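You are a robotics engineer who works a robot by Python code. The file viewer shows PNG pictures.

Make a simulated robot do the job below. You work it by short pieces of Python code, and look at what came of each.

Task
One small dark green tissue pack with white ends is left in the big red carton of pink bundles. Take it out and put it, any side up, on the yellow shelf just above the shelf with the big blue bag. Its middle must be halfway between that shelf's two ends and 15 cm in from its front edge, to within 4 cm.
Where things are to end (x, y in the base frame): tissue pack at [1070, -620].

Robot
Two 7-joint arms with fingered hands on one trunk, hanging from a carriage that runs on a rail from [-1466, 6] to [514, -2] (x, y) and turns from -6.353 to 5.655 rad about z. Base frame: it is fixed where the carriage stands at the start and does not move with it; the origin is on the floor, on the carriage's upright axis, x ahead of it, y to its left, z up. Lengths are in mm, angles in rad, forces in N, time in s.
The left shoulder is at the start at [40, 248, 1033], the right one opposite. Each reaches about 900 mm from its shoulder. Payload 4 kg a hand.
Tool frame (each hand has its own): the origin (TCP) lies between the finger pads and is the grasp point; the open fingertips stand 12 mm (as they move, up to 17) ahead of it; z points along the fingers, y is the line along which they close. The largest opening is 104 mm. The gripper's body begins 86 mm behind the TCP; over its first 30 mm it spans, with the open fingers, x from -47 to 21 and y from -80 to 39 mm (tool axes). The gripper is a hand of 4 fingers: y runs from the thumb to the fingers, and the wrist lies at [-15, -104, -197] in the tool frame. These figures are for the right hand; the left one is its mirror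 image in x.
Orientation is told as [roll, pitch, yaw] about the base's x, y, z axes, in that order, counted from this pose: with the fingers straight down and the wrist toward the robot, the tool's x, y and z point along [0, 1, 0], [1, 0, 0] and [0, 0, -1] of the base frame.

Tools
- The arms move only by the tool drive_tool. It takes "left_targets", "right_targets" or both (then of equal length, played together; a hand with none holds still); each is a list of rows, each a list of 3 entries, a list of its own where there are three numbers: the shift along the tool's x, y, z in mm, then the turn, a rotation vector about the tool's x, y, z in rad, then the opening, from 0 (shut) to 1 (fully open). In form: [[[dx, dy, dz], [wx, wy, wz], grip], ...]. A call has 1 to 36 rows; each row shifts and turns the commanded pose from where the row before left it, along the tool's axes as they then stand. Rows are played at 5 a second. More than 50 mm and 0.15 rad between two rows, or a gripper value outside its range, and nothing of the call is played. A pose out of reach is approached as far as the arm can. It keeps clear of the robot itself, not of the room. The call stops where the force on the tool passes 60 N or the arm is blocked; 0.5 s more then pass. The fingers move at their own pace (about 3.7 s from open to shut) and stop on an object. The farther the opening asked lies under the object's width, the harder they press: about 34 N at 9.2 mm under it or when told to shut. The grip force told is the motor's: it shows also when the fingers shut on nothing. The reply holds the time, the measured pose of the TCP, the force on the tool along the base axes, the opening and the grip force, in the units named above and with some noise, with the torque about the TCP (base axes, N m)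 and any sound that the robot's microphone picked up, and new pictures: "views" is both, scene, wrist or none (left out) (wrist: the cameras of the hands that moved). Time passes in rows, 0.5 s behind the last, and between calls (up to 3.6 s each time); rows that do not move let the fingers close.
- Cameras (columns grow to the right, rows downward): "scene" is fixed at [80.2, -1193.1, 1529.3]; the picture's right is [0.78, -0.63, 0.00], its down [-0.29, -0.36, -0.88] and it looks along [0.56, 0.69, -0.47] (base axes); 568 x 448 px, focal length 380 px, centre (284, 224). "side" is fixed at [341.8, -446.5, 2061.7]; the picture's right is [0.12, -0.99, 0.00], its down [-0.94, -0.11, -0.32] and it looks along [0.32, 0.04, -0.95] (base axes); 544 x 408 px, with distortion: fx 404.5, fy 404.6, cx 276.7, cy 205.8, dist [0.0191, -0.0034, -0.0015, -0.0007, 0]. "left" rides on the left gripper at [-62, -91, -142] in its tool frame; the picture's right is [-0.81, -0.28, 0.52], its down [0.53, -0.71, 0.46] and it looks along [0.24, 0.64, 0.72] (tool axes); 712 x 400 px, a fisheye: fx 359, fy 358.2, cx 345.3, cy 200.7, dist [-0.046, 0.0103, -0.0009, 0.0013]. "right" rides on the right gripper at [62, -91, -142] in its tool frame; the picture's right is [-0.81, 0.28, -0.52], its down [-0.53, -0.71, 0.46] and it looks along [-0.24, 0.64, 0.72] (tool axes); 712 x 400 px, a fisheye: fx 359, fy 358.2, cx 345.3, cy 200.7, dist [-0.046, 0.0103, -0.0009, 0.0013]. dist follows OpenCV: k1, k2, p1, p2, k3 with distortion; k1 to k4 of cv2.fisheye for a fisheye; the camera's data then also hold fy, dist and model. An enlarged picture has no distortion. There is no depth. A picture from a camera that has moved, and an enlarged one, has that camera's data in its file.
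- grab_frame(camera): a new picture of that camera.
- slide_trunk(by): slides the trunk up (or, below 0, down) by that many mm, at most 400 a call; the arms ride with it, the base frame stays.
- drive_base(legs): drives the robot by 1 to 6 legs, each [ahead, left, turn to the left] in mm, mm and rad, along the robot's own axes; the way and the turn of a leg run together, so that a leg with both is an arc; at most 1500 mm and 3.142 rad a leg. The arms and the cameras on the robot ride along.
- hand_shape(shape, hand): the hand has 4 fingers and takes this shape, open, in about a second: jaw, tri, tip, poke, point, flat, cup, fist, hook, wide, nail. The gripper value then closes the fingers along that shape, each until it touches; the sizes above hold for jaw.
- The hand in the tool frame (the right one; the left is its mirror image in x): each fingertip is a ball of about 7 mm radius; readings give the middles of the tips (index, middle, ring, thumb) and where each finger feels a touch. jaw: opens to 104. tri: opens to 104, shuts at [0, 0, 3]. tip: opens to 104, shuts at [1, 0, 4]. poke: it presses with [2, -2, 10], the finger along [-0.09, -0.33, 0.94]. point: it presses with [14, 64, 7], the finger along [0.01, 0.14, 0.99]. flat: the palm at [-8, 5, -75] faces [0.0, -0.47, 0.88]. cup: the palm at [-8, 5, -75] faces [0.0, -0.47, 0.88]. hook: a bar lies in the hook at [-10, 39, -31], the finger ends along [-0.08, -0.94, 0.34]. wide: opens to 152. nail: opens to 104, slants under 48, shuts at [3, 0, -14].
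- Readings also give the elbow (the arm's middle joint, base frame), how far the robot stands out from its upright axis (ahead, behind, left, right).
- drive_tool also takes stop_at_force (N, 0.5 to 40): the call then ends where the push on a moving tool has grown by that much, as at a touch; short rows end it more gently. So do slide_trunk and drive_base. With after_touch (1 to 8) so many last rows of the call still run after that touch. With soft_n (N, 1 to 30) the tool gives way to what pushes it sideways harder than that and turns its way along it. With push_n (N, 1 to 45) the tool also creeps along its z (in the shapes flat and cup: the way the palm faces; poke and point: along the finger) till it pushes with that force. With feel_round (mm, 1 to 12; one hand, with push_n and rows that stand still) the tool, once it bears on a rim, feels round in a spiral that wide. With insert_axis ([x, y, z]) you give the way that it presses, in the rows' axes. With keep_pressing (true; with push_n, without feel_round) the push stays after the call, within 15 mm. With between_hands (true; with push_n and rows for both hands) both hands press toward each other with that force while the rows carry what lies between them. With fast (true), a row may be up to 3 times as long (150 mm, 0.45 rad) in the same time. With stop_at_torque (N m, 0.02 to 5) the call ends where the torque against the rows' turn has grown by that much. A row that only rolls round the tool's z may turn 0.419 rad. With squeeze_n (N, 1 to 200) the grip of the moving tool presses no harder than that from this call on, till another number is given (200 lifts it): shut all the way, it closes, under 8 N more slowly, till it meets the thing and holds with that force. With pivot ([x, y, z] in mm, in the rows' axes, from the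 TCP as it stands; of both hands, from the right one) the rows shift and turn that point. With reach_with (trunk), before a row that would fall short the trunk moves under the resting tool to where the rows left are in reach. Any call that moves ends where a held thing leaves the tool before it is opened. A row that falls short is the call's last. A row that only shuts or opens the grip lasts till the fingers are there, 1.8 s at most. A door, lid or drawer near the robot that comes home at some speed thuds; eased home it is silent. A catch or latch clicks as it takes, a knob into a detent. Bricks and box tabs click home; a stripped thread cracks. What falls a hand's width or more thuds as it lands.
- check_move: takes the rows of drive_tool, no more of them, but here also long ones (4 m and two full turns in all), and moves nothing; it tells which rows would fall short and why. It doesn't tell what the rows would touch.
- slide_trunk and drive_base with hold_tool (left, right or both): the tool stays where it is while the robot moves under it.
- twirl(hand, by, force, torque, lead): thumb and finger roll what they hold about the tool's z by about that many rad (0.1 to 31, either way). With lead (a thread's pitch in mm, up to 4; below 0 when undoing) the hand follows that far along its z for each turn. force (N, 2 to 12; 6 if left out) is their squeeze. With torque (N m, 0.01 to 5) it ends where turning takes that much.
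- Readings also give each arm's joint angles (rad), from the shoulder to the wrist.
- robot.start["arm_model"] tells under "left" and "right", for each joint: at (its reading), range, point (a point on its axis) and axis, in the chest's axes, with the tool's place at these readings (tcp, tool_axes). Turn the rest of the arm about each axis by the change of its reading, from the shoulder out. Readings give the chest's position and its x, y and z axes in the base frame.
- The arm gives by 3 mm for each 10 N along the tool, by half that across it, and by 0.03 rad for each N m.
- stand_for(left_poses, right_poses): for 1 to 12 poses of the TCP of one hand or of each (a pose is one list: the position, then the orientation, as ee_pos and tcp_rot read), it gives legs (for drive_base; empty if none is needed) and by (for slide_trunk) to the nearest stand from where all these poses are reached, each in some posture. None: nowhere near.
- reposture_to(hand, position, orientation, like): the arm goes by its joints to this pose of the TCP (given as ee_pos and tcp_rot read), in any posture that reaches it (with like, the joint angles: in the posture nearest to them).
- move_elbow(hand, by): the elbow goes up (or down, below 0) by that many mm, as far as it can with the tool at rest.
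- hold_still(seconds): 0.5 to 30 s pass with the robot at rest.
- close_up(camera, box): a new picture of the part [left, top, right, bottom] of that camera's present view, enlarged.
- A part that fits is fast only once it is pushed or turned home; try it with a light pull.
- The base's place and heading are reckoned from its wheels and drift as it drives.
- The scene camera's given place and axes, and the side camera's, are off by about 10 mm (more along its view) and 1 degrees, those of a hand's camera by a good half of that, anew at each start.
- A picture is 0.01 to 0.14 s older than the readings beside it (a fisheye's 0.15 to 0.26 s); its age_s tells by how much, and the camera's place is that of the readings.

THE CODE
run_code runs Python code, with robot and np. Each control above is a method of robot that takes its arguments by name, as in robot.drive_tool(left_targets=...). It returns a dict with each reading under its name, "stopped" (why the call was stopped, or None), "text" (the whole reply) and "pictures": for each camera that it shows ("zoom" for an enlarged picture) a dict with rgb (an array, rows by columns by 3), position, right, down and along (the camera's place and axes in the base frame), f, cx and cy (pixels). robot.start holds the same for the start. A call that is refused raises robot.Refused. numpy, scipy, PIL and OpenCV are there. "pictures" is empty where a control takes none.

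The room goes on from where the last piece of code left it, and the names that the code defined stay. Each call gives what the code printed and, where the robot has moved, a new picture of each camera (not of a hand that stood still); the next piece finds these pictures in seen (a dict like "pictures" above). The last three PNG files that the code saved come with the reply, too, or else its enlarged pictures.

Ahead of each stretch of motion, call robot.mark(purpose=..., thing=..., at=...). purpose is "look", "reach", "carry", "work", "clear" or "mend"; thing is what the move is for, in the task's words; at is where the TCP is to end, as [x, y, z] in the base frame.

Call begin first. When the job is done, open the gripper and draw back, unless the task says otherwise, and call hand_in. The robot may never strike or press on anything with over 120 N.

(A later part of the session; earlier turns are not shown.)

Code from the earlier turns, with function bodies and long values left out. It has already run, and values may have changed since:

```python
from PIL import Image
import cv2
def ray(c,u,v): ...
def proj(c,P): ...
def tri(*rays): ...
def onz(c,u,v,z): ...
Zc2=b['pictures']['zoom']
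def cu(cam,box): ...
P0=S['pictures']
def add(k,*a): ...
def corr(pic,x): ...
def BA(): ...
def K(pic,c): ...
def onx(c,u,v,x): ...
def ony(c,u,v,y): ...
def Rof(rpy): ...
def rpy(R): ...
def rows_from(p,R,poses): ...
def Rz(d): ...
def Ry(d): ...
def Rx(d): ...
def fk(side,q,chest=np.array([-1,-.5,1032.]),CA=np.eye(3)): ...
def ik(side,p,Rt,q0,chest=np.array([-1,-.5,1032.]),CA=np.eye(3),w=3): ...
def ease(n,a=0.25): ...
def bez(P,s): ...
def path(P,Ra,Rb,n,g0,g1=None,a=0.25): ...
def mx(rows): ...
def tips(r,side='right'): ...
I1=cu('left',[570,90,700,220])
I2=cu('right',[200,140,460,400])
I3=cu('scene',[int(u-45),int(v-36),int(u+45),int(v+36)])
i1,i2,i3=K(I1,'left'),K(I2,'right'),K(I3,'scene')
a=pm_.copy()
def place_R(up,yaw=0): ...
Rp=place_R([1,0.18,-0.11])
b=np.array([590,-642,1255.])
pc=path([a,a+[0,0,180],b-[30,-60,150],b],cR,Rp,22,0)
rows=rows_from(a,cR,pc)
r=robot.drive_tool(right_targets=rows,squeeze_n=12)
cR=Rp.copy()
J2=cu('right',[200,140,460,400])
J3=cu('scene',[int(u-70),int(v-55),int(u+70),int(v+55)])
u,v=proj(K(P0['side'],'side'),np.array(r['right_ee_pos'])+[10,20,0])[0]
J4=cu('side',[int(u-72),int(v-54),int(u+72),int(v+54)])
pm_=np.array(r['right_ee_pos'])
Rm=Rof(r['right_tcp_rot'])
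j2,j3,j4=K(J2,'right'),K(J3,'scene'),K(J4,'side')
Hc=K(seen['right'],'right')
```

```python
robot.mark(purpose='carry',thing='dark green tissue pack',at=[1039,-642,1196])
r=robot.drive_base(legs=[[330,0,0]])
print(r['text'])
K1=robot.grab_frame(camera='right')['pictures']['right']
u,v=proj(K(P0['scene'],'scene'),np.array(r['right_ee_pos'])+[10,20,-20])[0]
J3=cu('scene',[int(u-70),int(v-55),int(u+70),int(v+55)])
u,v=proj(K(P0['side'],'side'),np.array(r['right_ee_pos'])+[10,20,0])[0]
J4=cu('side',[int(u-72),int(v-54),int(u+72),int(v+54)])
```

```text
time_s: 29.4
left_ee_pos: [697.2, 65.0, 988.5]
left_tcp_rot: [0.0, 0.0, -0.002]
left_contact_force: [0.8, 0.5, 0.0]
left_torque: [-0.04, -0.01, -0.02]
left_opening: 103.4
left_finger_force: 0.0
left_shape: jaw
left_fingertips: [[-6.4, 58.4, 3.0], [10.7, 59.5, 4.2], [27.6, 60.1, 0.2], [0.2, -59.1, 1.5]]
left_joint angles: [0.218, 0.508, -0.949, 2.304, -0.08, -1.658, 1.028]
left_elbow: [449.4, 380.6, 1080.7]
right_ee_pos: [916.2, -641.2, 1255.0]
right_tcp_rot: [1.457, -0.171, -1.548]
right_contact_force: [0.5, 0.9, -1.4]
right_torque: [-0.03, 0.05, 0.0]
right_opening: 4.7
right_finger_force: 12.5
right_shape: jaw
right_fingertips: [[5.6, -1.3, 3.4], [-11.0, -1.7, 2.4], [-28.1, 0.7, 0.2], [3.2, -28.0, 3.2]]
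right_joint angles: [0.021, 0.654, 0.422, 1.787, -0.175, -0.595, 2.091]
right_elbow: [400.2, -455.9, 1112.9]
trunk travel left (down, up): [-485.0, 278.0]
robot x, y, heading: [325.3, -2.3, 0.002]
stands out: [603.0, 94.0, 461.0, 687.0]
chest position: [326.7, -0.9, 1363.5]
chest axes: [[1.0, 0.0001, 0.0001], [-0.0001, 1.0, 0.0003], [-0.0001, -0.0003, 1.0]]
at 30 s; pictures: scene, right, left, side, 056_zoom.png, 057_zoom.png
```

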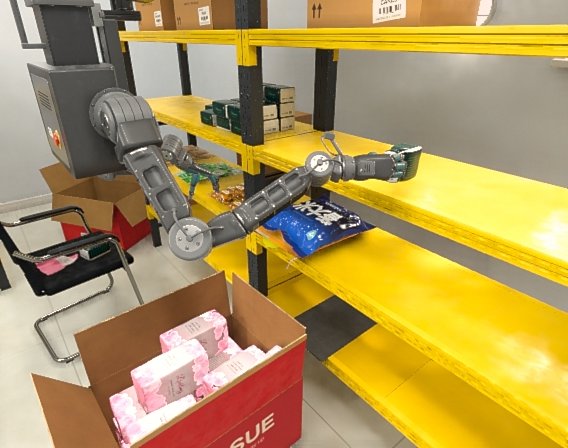

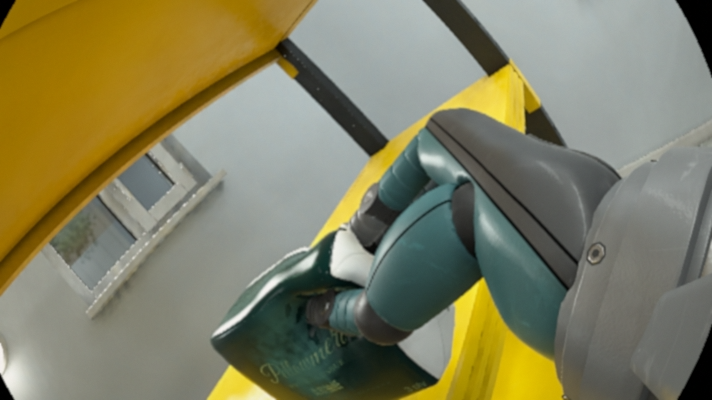

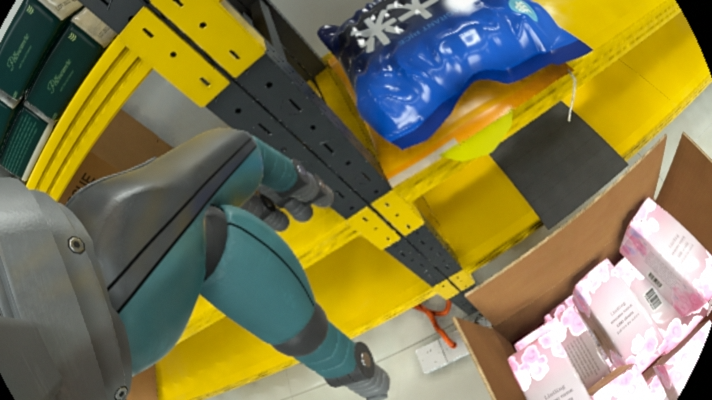

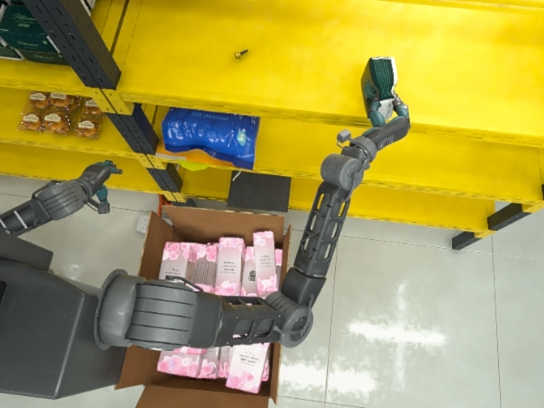

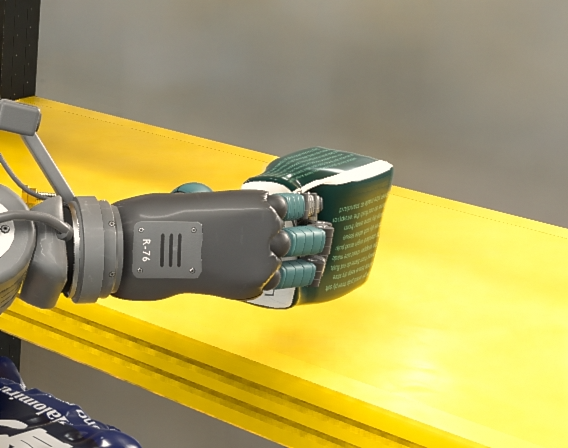

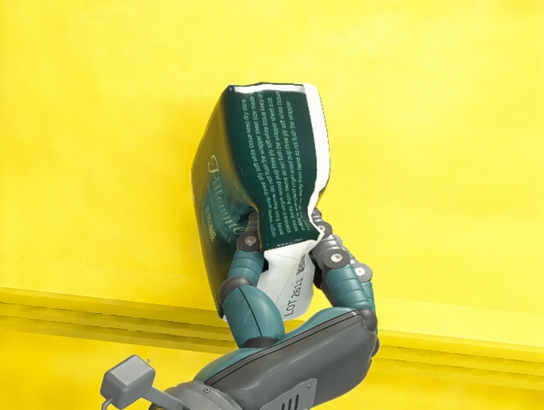

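```python
j3,j4=K(J3,'scene'),K(J4,'side')
pm2=np.array(r['right_ee_pos']);d=pm2-pm_
print('farTL',tri(ray(j4,230,85),ray(j3,314,146)),np.array([673.9,-586.9,1274.4])+d)
print('farTR',tri(ray(j4,315,85),ray(j3,393,164)),np.array([683.7,-641.6,1270.5])+d)
print('nearTL',tri(ray(j4,263,252),ray(j3,243,184)),np.array([558.5,-612.5,1271.8])+d)
print('post corner',tri(ray(Hc,408,129),ray(K(K1,'right'),510,62)),'rear post',tri(ray(Hc,307,200),ray(K(K1,'right'),370,157)))
print('edge',onz(j4,100,295,1137),onz(j4,500,335,1137))
print('flange bottom',ony(j3,95,303,-585),'housing bottom',ony(j3,40,307,-570),'pack bottom',ony(j3,365,281,-640),ony(j3,292,308,-650))
```

```text
farTL (array([ 997.2, -587. , 1271.2]), [1.4, 1.4]) [1000.9 -586.3 1275.6]
farTR (array([1008.2, -640.9, 1267.3]), [0.1, 0.1]) [1010.7 -641.  1271.7]
nearTL (array([ 883. , -613.5, 1270.2]), [0.6, 0.6]) [ 885.5 -611.9 1273. ]
post corner (array([  922.3, -1330.2,  1140.7]), [4.3, 4.3]) rear post (array([ 1377.7, -1301.1,  1153.6]), [4.0, 4.0])
edge [ 925.9 -531.9 1137. ] [ 927.7 -803.6 1137. ]
flange bottom [ 784.7 -585.  1205.6] housing bottom [ 750.8 -570.  1206.6] pack bottom [ 998.2 -640.  1187. ] [ 901.3 -650.  1193.3]
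at 30 s; pictures: none, as the robot has not moved
```

```python
a=pm2.copy();b=np.array([1041,-642,1214.])
rows=rows_from(a,cR,path([a,[1030,-642,1255],b],cR,cR,8,0));print(mx(rows))
robot.mark(purpose='carry',thing='dark green tissue pack',at=[1041,-642,1197])
r=robot.drive_tool(right_targets=rows)
print(r['stopped'],r['right_ee_pos'],r['right_contact_force'])
if not r['stopped']:
    rows=rows_from(b,cR,[(b-[0,0,4*i],cR,0) for i in range(1,6)]+[(b-[0,0,23],cR,0)])
    r=robot.drive_tool(right_targets=rows,stop_at_force=2.0)
    print(r['text'])
u,v=proj(K(P0['scene'],'scene'),np.array(r['right_ee_pos'])+[-10,20,-20])[0]
J3=cu('scene',[int(u-60),int(v-47),int(u+60),int(v+47)])
u,v=proj(K(P0['side'],'side'),np.array(r['right_ee_pos'])+[10,20,0])[0]
J4=cu('side',[int(u-72),max(0,int(v-54)),int(u+72),max(0,int(v-54))+108])
```

```text
(np.float64(27.8), np.float64(0.0))
None [1042.3, -643.6, 1214.3] [0.3, -0.8, 0.6]
time_s: 32.9
left_ee_pos: [697.0, 64.1, 989.3]
left_tcp_rot: [0.0, 0.0, -0.002]
left_contact_force: [0.7, -0.5, 0.4]
left_torque: [-0.01, 0.02, 0.01]
left_opening: 103.4
left_finger_force: 0.1
left_shape: jaw
left_fingertips: [[-6.4, 58.4, 3.0], [10.7, 59.5, 4.2], [27.6, 60.1, 0.2], [0.2, -59.1, 1.5]]
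left_joint angles: [0.218, 0.508, -0.949, 2.304, -0.08, -1.656, 1.028]
left_elbow: [449.7, 383.7, 1079.5]
right_ee_pos: [1041.9, -643.9, 1208.6]
right_tcp_rot: [1.461, -0.169, -1.549]
right_contact_force: [-1.0, -1.2, 1.8]
right_torque: [0.04, -0.02, 0.07]
right_opening: 4.6
right_finger_force: 12.1
right_shape: jaw
right_fingertips: [[5.6, -1.3, 3.4], [-11.0, -1.7, 2.4], [-28.1, 0.7, 0.2], [4.1, -27.1, 3.3]]
right_joint angles: [0.471, 0.506, 0.23, 1.262, -0.48, -0.38, 2.143]
right_elbow: [522.6, -412.1, 1129.6]
right joints allow a turn about the tool's z of: [2.618, -1.571]
trunk travel left (down, up): [-485.0, 278.0]
robot x, y, heading: [325.8, -2.3, 0.002]
stands out: [728.0, 94.0, 461.0, 688.0]
chest position: [327.2, -1.3, 1363.7]
chest axes: [[1.0, 0.0, 0.0001], [0.0, 1.0, -0.0002], [-0.0001, 0.0002, 1.0]]
stopped in row 3 (right hand): the force on the tool changed by as much as was asked; the commanded pose now lies on the row's line, as far along as the tool got
at 33 s; pictures: scene, right, side, 061_zoom.png, 062_zoom.png
```

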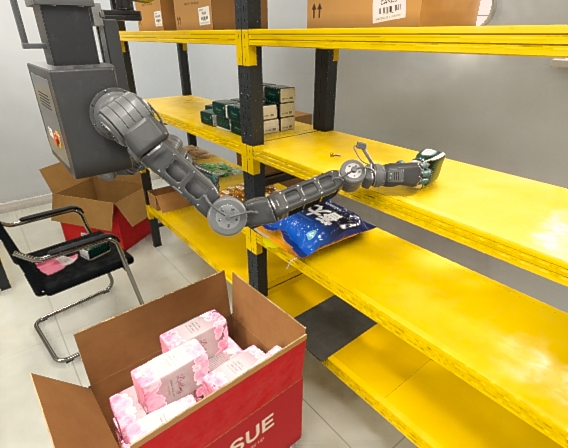

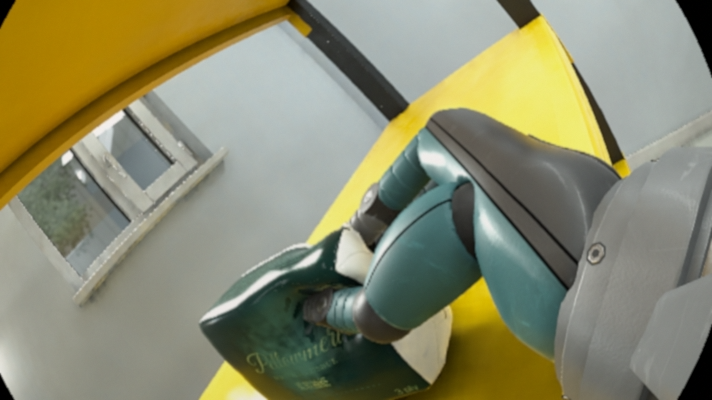

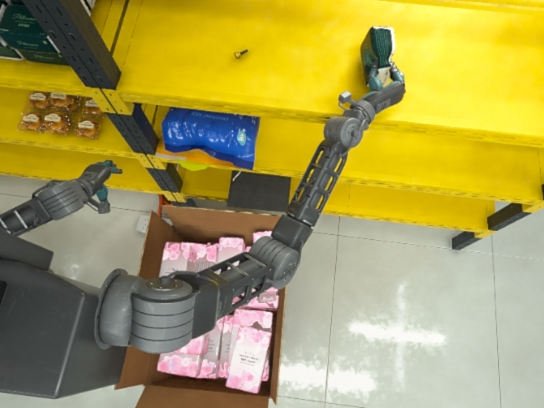

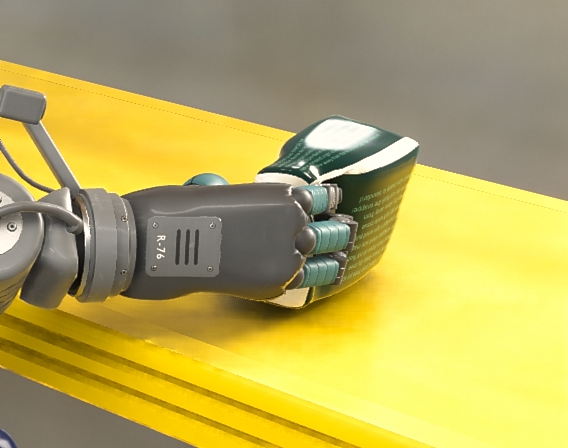

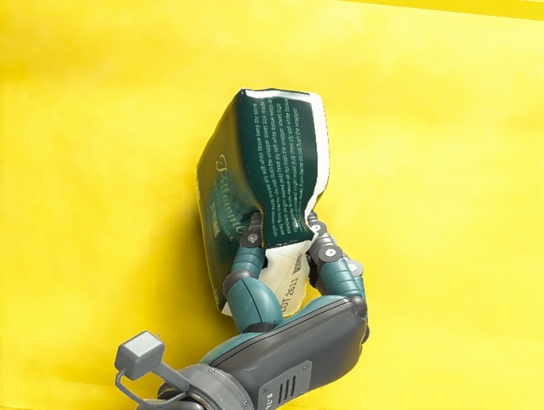

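```python
j3,j4=K(J3,'scene'),K(J4,'side')
print('farTL',tri(ray(j4,242,90),ray(j3,337,115)),'farTR',tri(ray(j4,320,94),ray(j3,419,141)),'nearTL',tri(ray(j4,267,250),ray(j3,257,176)))
print('base',onz(j4,196,168,1140),onz(j4,220,312,1140),onz(j4,302,310,1140))
a=np.array(r['right_ee_pos']);b=a+[0,16,-1]
n=18
po=[(a+(b-a)*min(1,i/12),cR,0.05+0.95*i/n) for i in range(1,n+1)]
robot.mark(purpose='clear',thing='dark green tissue pack',at=[870,-628,1245])
r=robot.drive_tool(right_targets=rows_from(a,cR,po))
print(r['text'])
J3=cu('scene',[355,125,475,219])
J4=cu('side',[310,4,454,112])
```

```text
farTL (array([1122. , -593.4, 1234.8]), [0.4, 0.4]) farTR (array([1130.8, -646.2, 1228.4]), [0.1, 0.1]) nearTL (array([1005.3, -616.9, 1223.9]), [0.1, 0.1])
base [1136.9 -580.1 1140. ] [1016.1 -603.5 1140. ] [1024.7 -660.5 1140. ]
time_s: 42.2
left_ee_pos: [696.9, 64.4, 989.4]
left_tcp_rot: [0.0, 0.0, -0.002]
left_contact_force: [0.4, 0.5, -0.1]
left_mean force: [-0.03, 0.07, 0.06]
left_torque: [0.0, 0.02, 0.0]
left_opening: 103.4
left_finger_force: 0.1
left_shape: jaw
left_fingertips: [[-6.4, 58.4, 3.0], [10.7, 59.5, 4.2], [27.6, 60.1, 0.2], [0.2, -59.1, 1.5]]
left_joint angles: [0.218, 0.508, -0.949, 2.304, -0.08, -1.656, 1.028]
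left_elbow: [449.7, 383.7, 1079.5]
right_ee_pos: [1041.6, -626.6, 1207.7]
right_tcp_rot: [1.461, -0.173, -1.552]
right_contact_force: [0.4, 0.1, 1.1]
right_mean force: [0.03, 0.06, 0.06]
right_torque: [-0.01, 0.0, 0.0]
right_opening: 97.2
right_finger_force: 0.0
right_shape: jaw
right_fingertips: [[5.9, 57.8, 3.1], [-10.9, 59.1, 4.8], [-27.9, 59.9, -0.5], [0.1, -58.5, 0.6]]
right_joint angles: [0.459, 0.469, 0.237, 1.307, -0.506, -0.407, 2.136]
right_elbow: [520.7, -403.4, 1119.4]
right joints allow a turn about the tool's z of: [2.793, -1.92]
trunk travel left (down, up): [-485.0, 278.0]
robot x, y, heading: [325.8, -2.3, 0.002]
stands out: [728.0, 94.0, 461.0, 704.0]
chest position: [327.1, -1.1, 1363.7]
chest axes: [[1.0, 0.0, 0.0], [0.0, 1.0, 0.0], [0.0, 0.0, 1.0]]
at 42 s; pictures: scene, right, side, 065_zoom.png, 066_zoom.png
```

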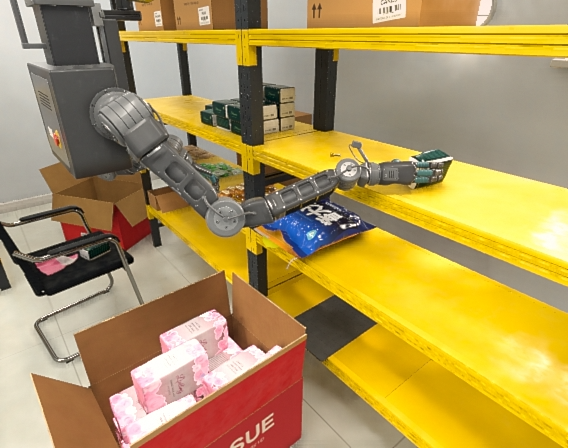

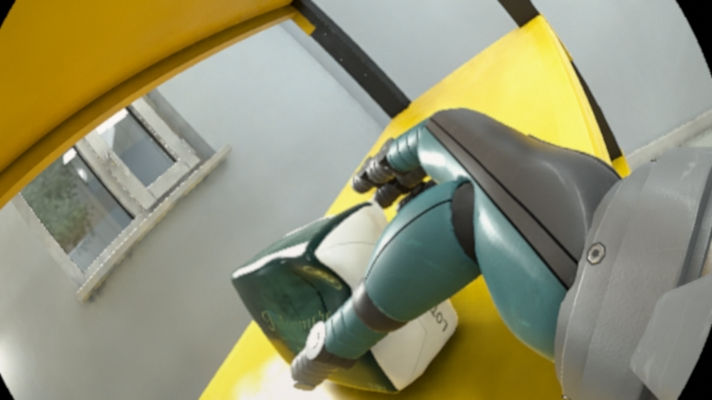

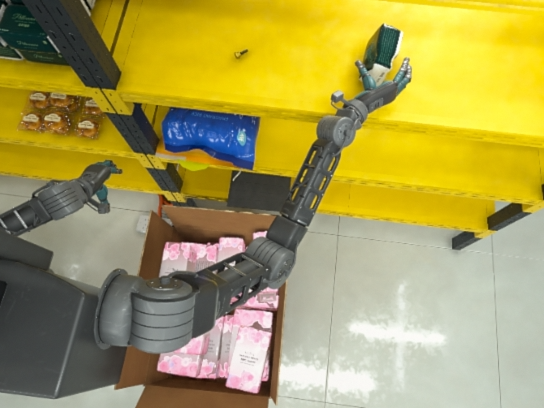

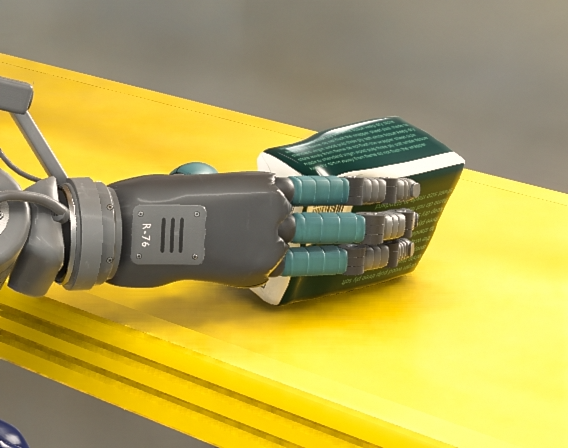

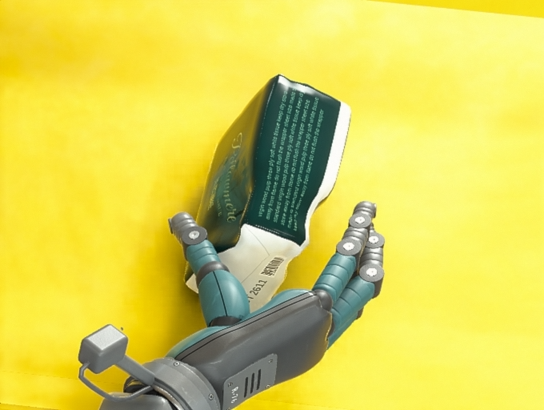

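```python
J2=cu('right',[210,140,470,400])
J3=cu('scene',[395,135,470,194])
J4=cu('side',[335,15,435,90])
j3,j4=K(J3,'scene'),K(J4,'side')
print(tips(r).round())
```

```text
[[1046. -683. 1223.]
 [1046. -687. 1207.]
 [1039. -690. 1191.]
 [1041. -569. 1198.]]
at 46 s; pictures: 068_zoom.png, 069_zoom.png, 070_zoom.png
```

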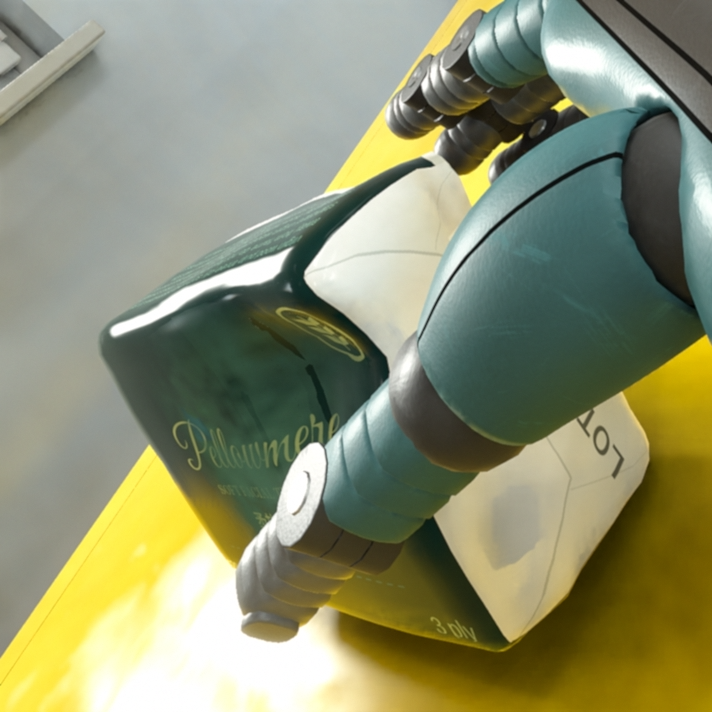

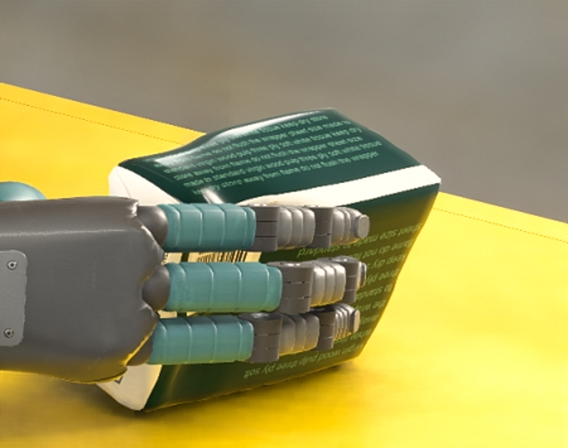

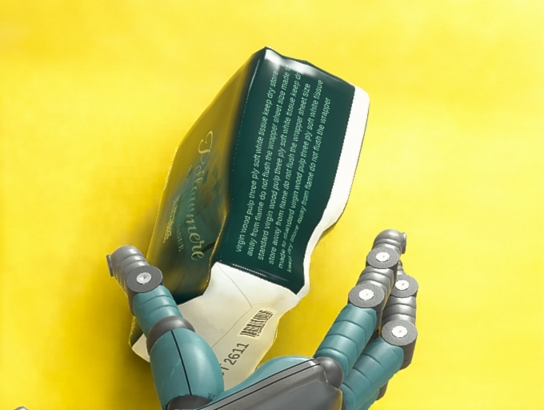

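```python
j2=K(J2,'right')
Q={'farTL':tri(ray(j4,266,47),ray(j3,331,108),ray(j2,99,343)),
'farTR':tri(ray(j4,369,93),ray(j3,441,180)),
'nearTL':tri(ray(j4,212,263),ray(j3,114,167),ray(j2,302,275)),
'nearTR':tri(ray(j4,308,290),ray(j2,435,155)),
'nearBL':tri(ray(j4,131,346),ray(j2,508,648)),
'nearBR':tri(ray(j3,140,412),ray(j2,650,455)),
}
for k,v in Q.items(): print(k,v)
print('farBL',onz(j4,180,145,1140),'farBR',onz(j3,357,359,1140))
```

```text
farTL (array([1135. , -620.8, 1235.4]), [1.3, 0.5, 1.4])
farTR (array([1128.2, -673.9, 1219.8]), [0.3, 0.3])
nearTL (array([1015.8, -604.1, 1231. ]), [0.8, 1.0, 1.2])
nearTR (array([1013.6, -648.2, 1222.4]), [0.7, 0.7])
nearBL (array([1020.7, -580. , 1160.5]), [0.7, 0.7])
nearBR (array([1016. , -631.8, 1141.1]), [0.8, 0.8])
farBL [1159.2 -601.5 1140. ] farBR [1132.8 -652.  1140. ]
at 46 s; pictures: none, as the robot has not moved
```

```python
a=np.array(r['right_ee_pos']);b=np.array([865,-605,1245.])
rows=rows_from(a,cR,path([a,a+[-80,22,6],b],cR,cR,10,1.0,a=0.35));print(mx(rows))
robot.mark(purpose='clear',thing='dark green tissue pack',at=list(map(float,b)))
r=robot.drive_tool(right_targets=rows)
print(r['text'])
J2=cu('right',[180,160,420,400])
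J3=cu('scene',[395,135,470,194])
J4=cu('side',[335,15,435,90])
```

```text
(np.float64(25.3), np.float64(0.0))
time_s: 48.5
left_ee_pos: [696.8, 64.2, 989.3]
left_tcp_rot: [0.0, 0.0, -0.002]
left_contact_force: [-1.1, -0.3, -0.7]
left_torque: [-0.03, 0.0, 0.01]
left_opening: 103.4
left_finger_force: 0.2
left_shape: jaw
left_fingertips: [[-6.4, 58.4, 3.0], [10.7, 59.5, 4.2], [27.6, 60.1, 0.2], [0.2, -59.1, 1.5]]
left_joint angles: [0.218, 0.508, -0.949, 2.304, -0.08, -1.658, 1.028]
left_elbow: [449.7, 383.7, 1079.5]
right_ee_pos: [863.9, -605.9, 1246.1]
right_tcp_rot: [1.458, -0.172, -1.551]
right_contact_force: [-1.1, 0.1, -0.3]
right_torque: [0.01, -0.04, 0.0]
right_opening: 97.2
right_finger_force: 0.1
right_shape: jaw
right_fingertips: [[5.9, 57.8, 3.1], [-10.9, 59.1, 4.8], [-28.5, 59.2, -0.9], [0.1, -58.5, 0.6]]
right_joint angles: [-0.169, 0.56, 0.511, 2.016, -0.201, -0.644, 2.101]
right_elbow: [347.2, -434.9, 1094.4]
right joints allow a turn about the tool's z of: [2.443, -5.585]
trunk travel left (down, up): [-485.0, 278.0]
robot x, y, heading: [325.8, -2.3, 0.002]
stands out: [551.0, 94.0, 461.0, 683.0]
chest position: [327.0, -1.2, 1363.6]
chest axes: [[1.0, 0.0, -0.0001], [0.0, 1.0, -0.0002], [0.0001, 0.0002, 1.0]]
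at 49 s; pictures: scene, right, side, 072_zoom.png, 073_zoom.png, 074_zoom.png
```

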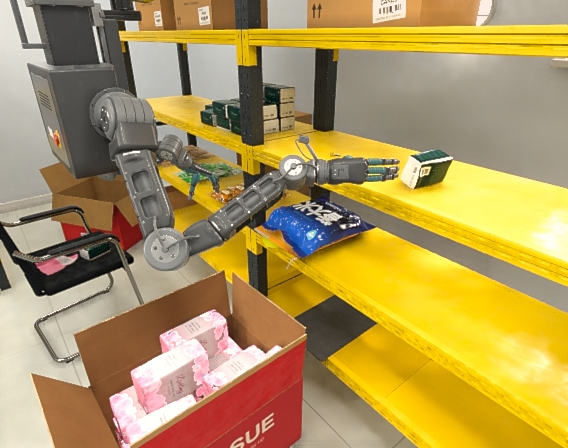

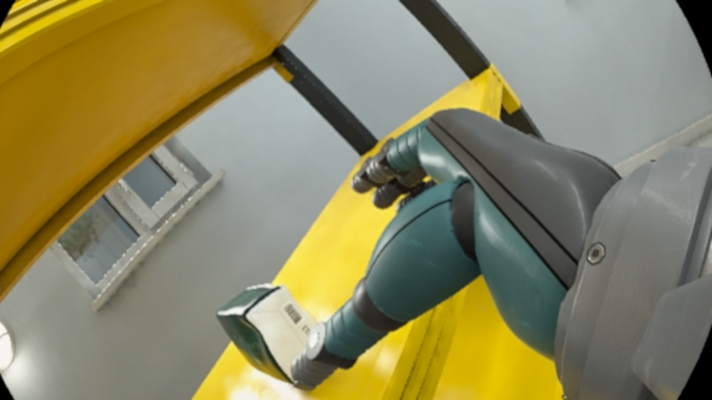

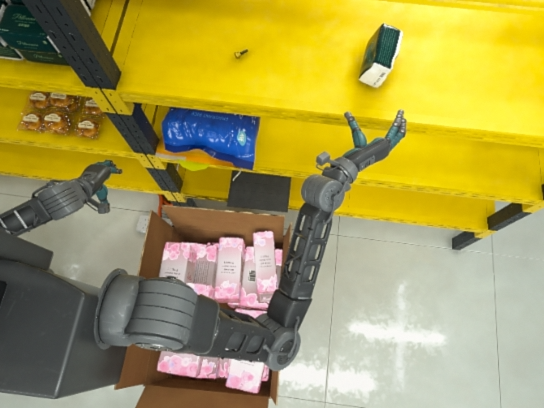

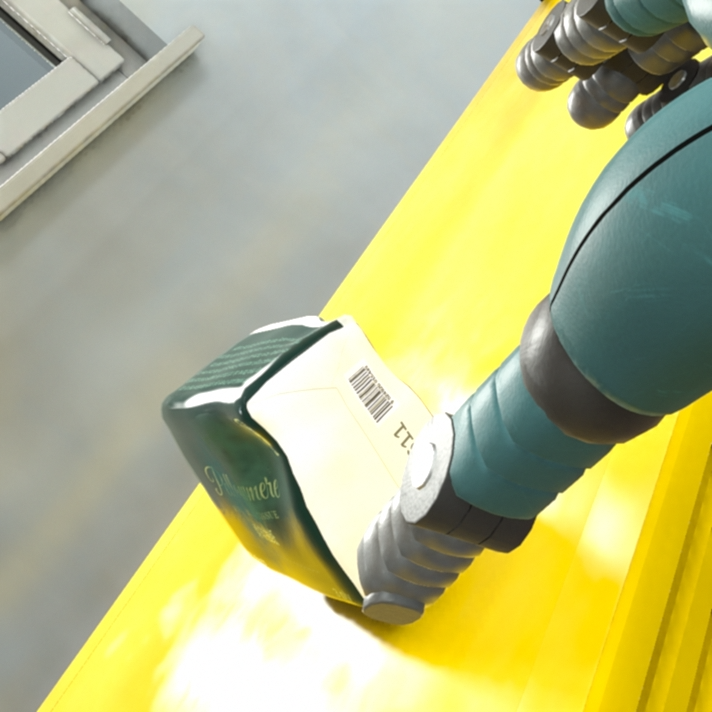

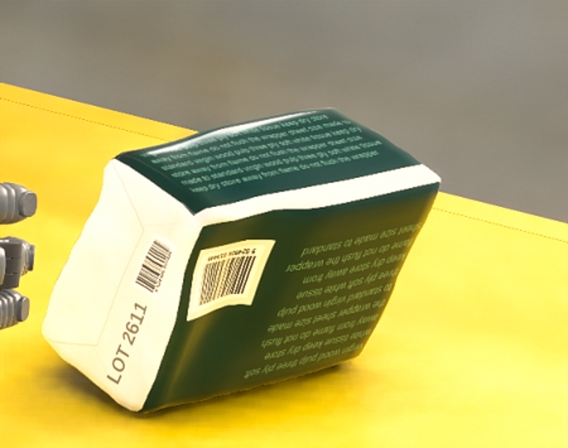

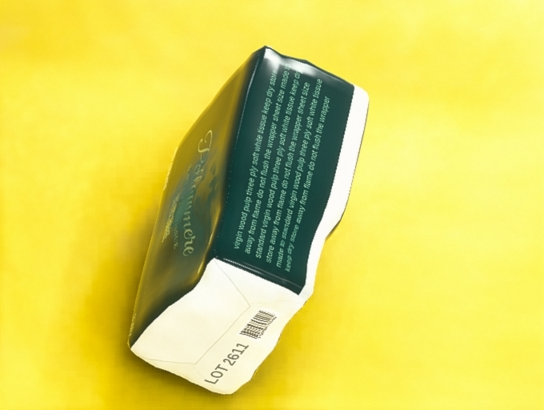

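```python
robot.hold_still(seconds=5)
L3=cu('scene',[395,135,470,194])
L4=cu('side',[335,15,435,90])
L5=cu('scene',[60,250,320,448])
g=lambda p:cv2.cvtColor(p['rgb'],cv2.COLOR_RGB2GRAY).astype(np.float32)
print('pack shift px',cv2.phaseCorrelate(g(J3),g(L3)),cv2.phaseCorrelate(g(J4),g(L4)))
j3,j4=K(L3,'scene'),K(L4,'side')
fTR=tri(ray(j4,369,93),ray(j3,441,180))[0];nBL=tri(ray(j4,130,346),ray(j3,42,332))[0]
fTL=tri(ray(j4,266,47),ray(j3,331,108))[0];nBR=tri(ray(j4,229,394),ray(j3,140,412))[0]
print('middle',(fTR+nBL)/2,(fTL+nBR)/2)
Image.fromarray(np.vstack([np.hstack([Zc2['rgb'][:430],L5['rgb'][:430]]),np.hstack([J3['rgb'][:440],L3['rgb'][:440]])])).save('cmp.png')
```

```text
pack shift px ((0.10027109359032238, 0.021398044657303217), 0.98965392642551) ((-0.0013539240134718966, -0.0026973990460987807), 0.9911953878010251)
middle [1075.2  -627.05 1188.4 ] [1073.65 -627.   1188.3 ]
at 56 s; pictures: scene, side, cmp.png
```

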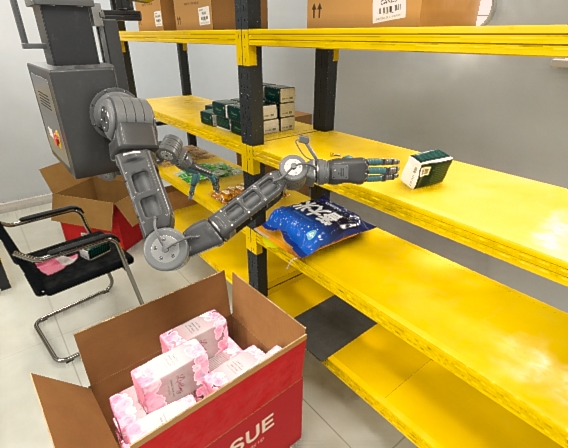

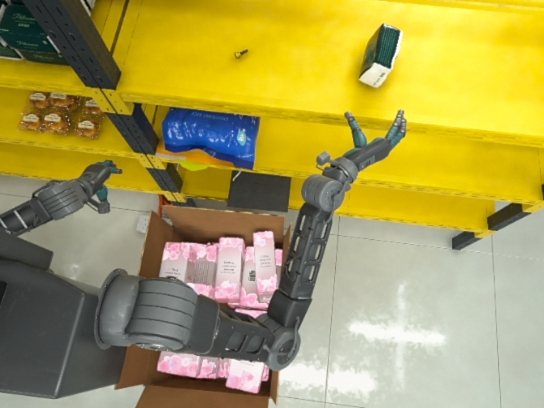

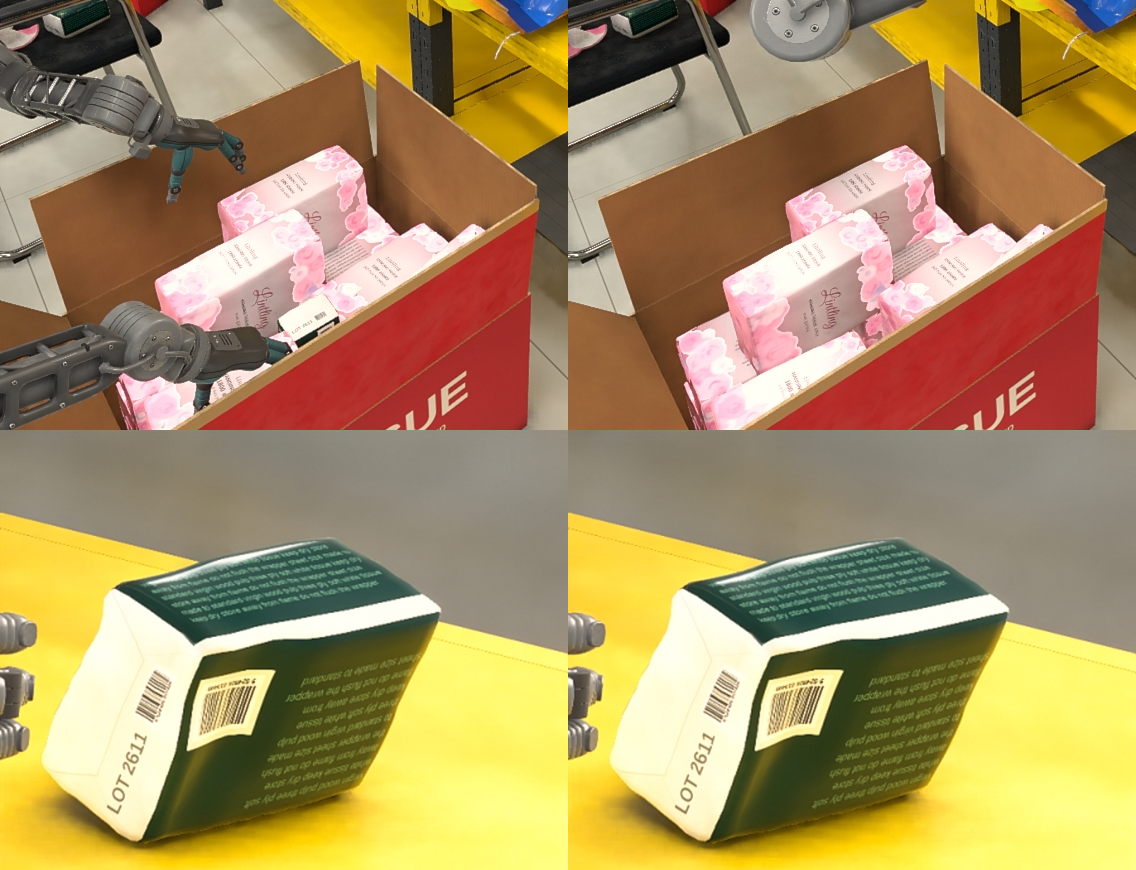

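Request:
hand_in()

```text
Handed in.
```

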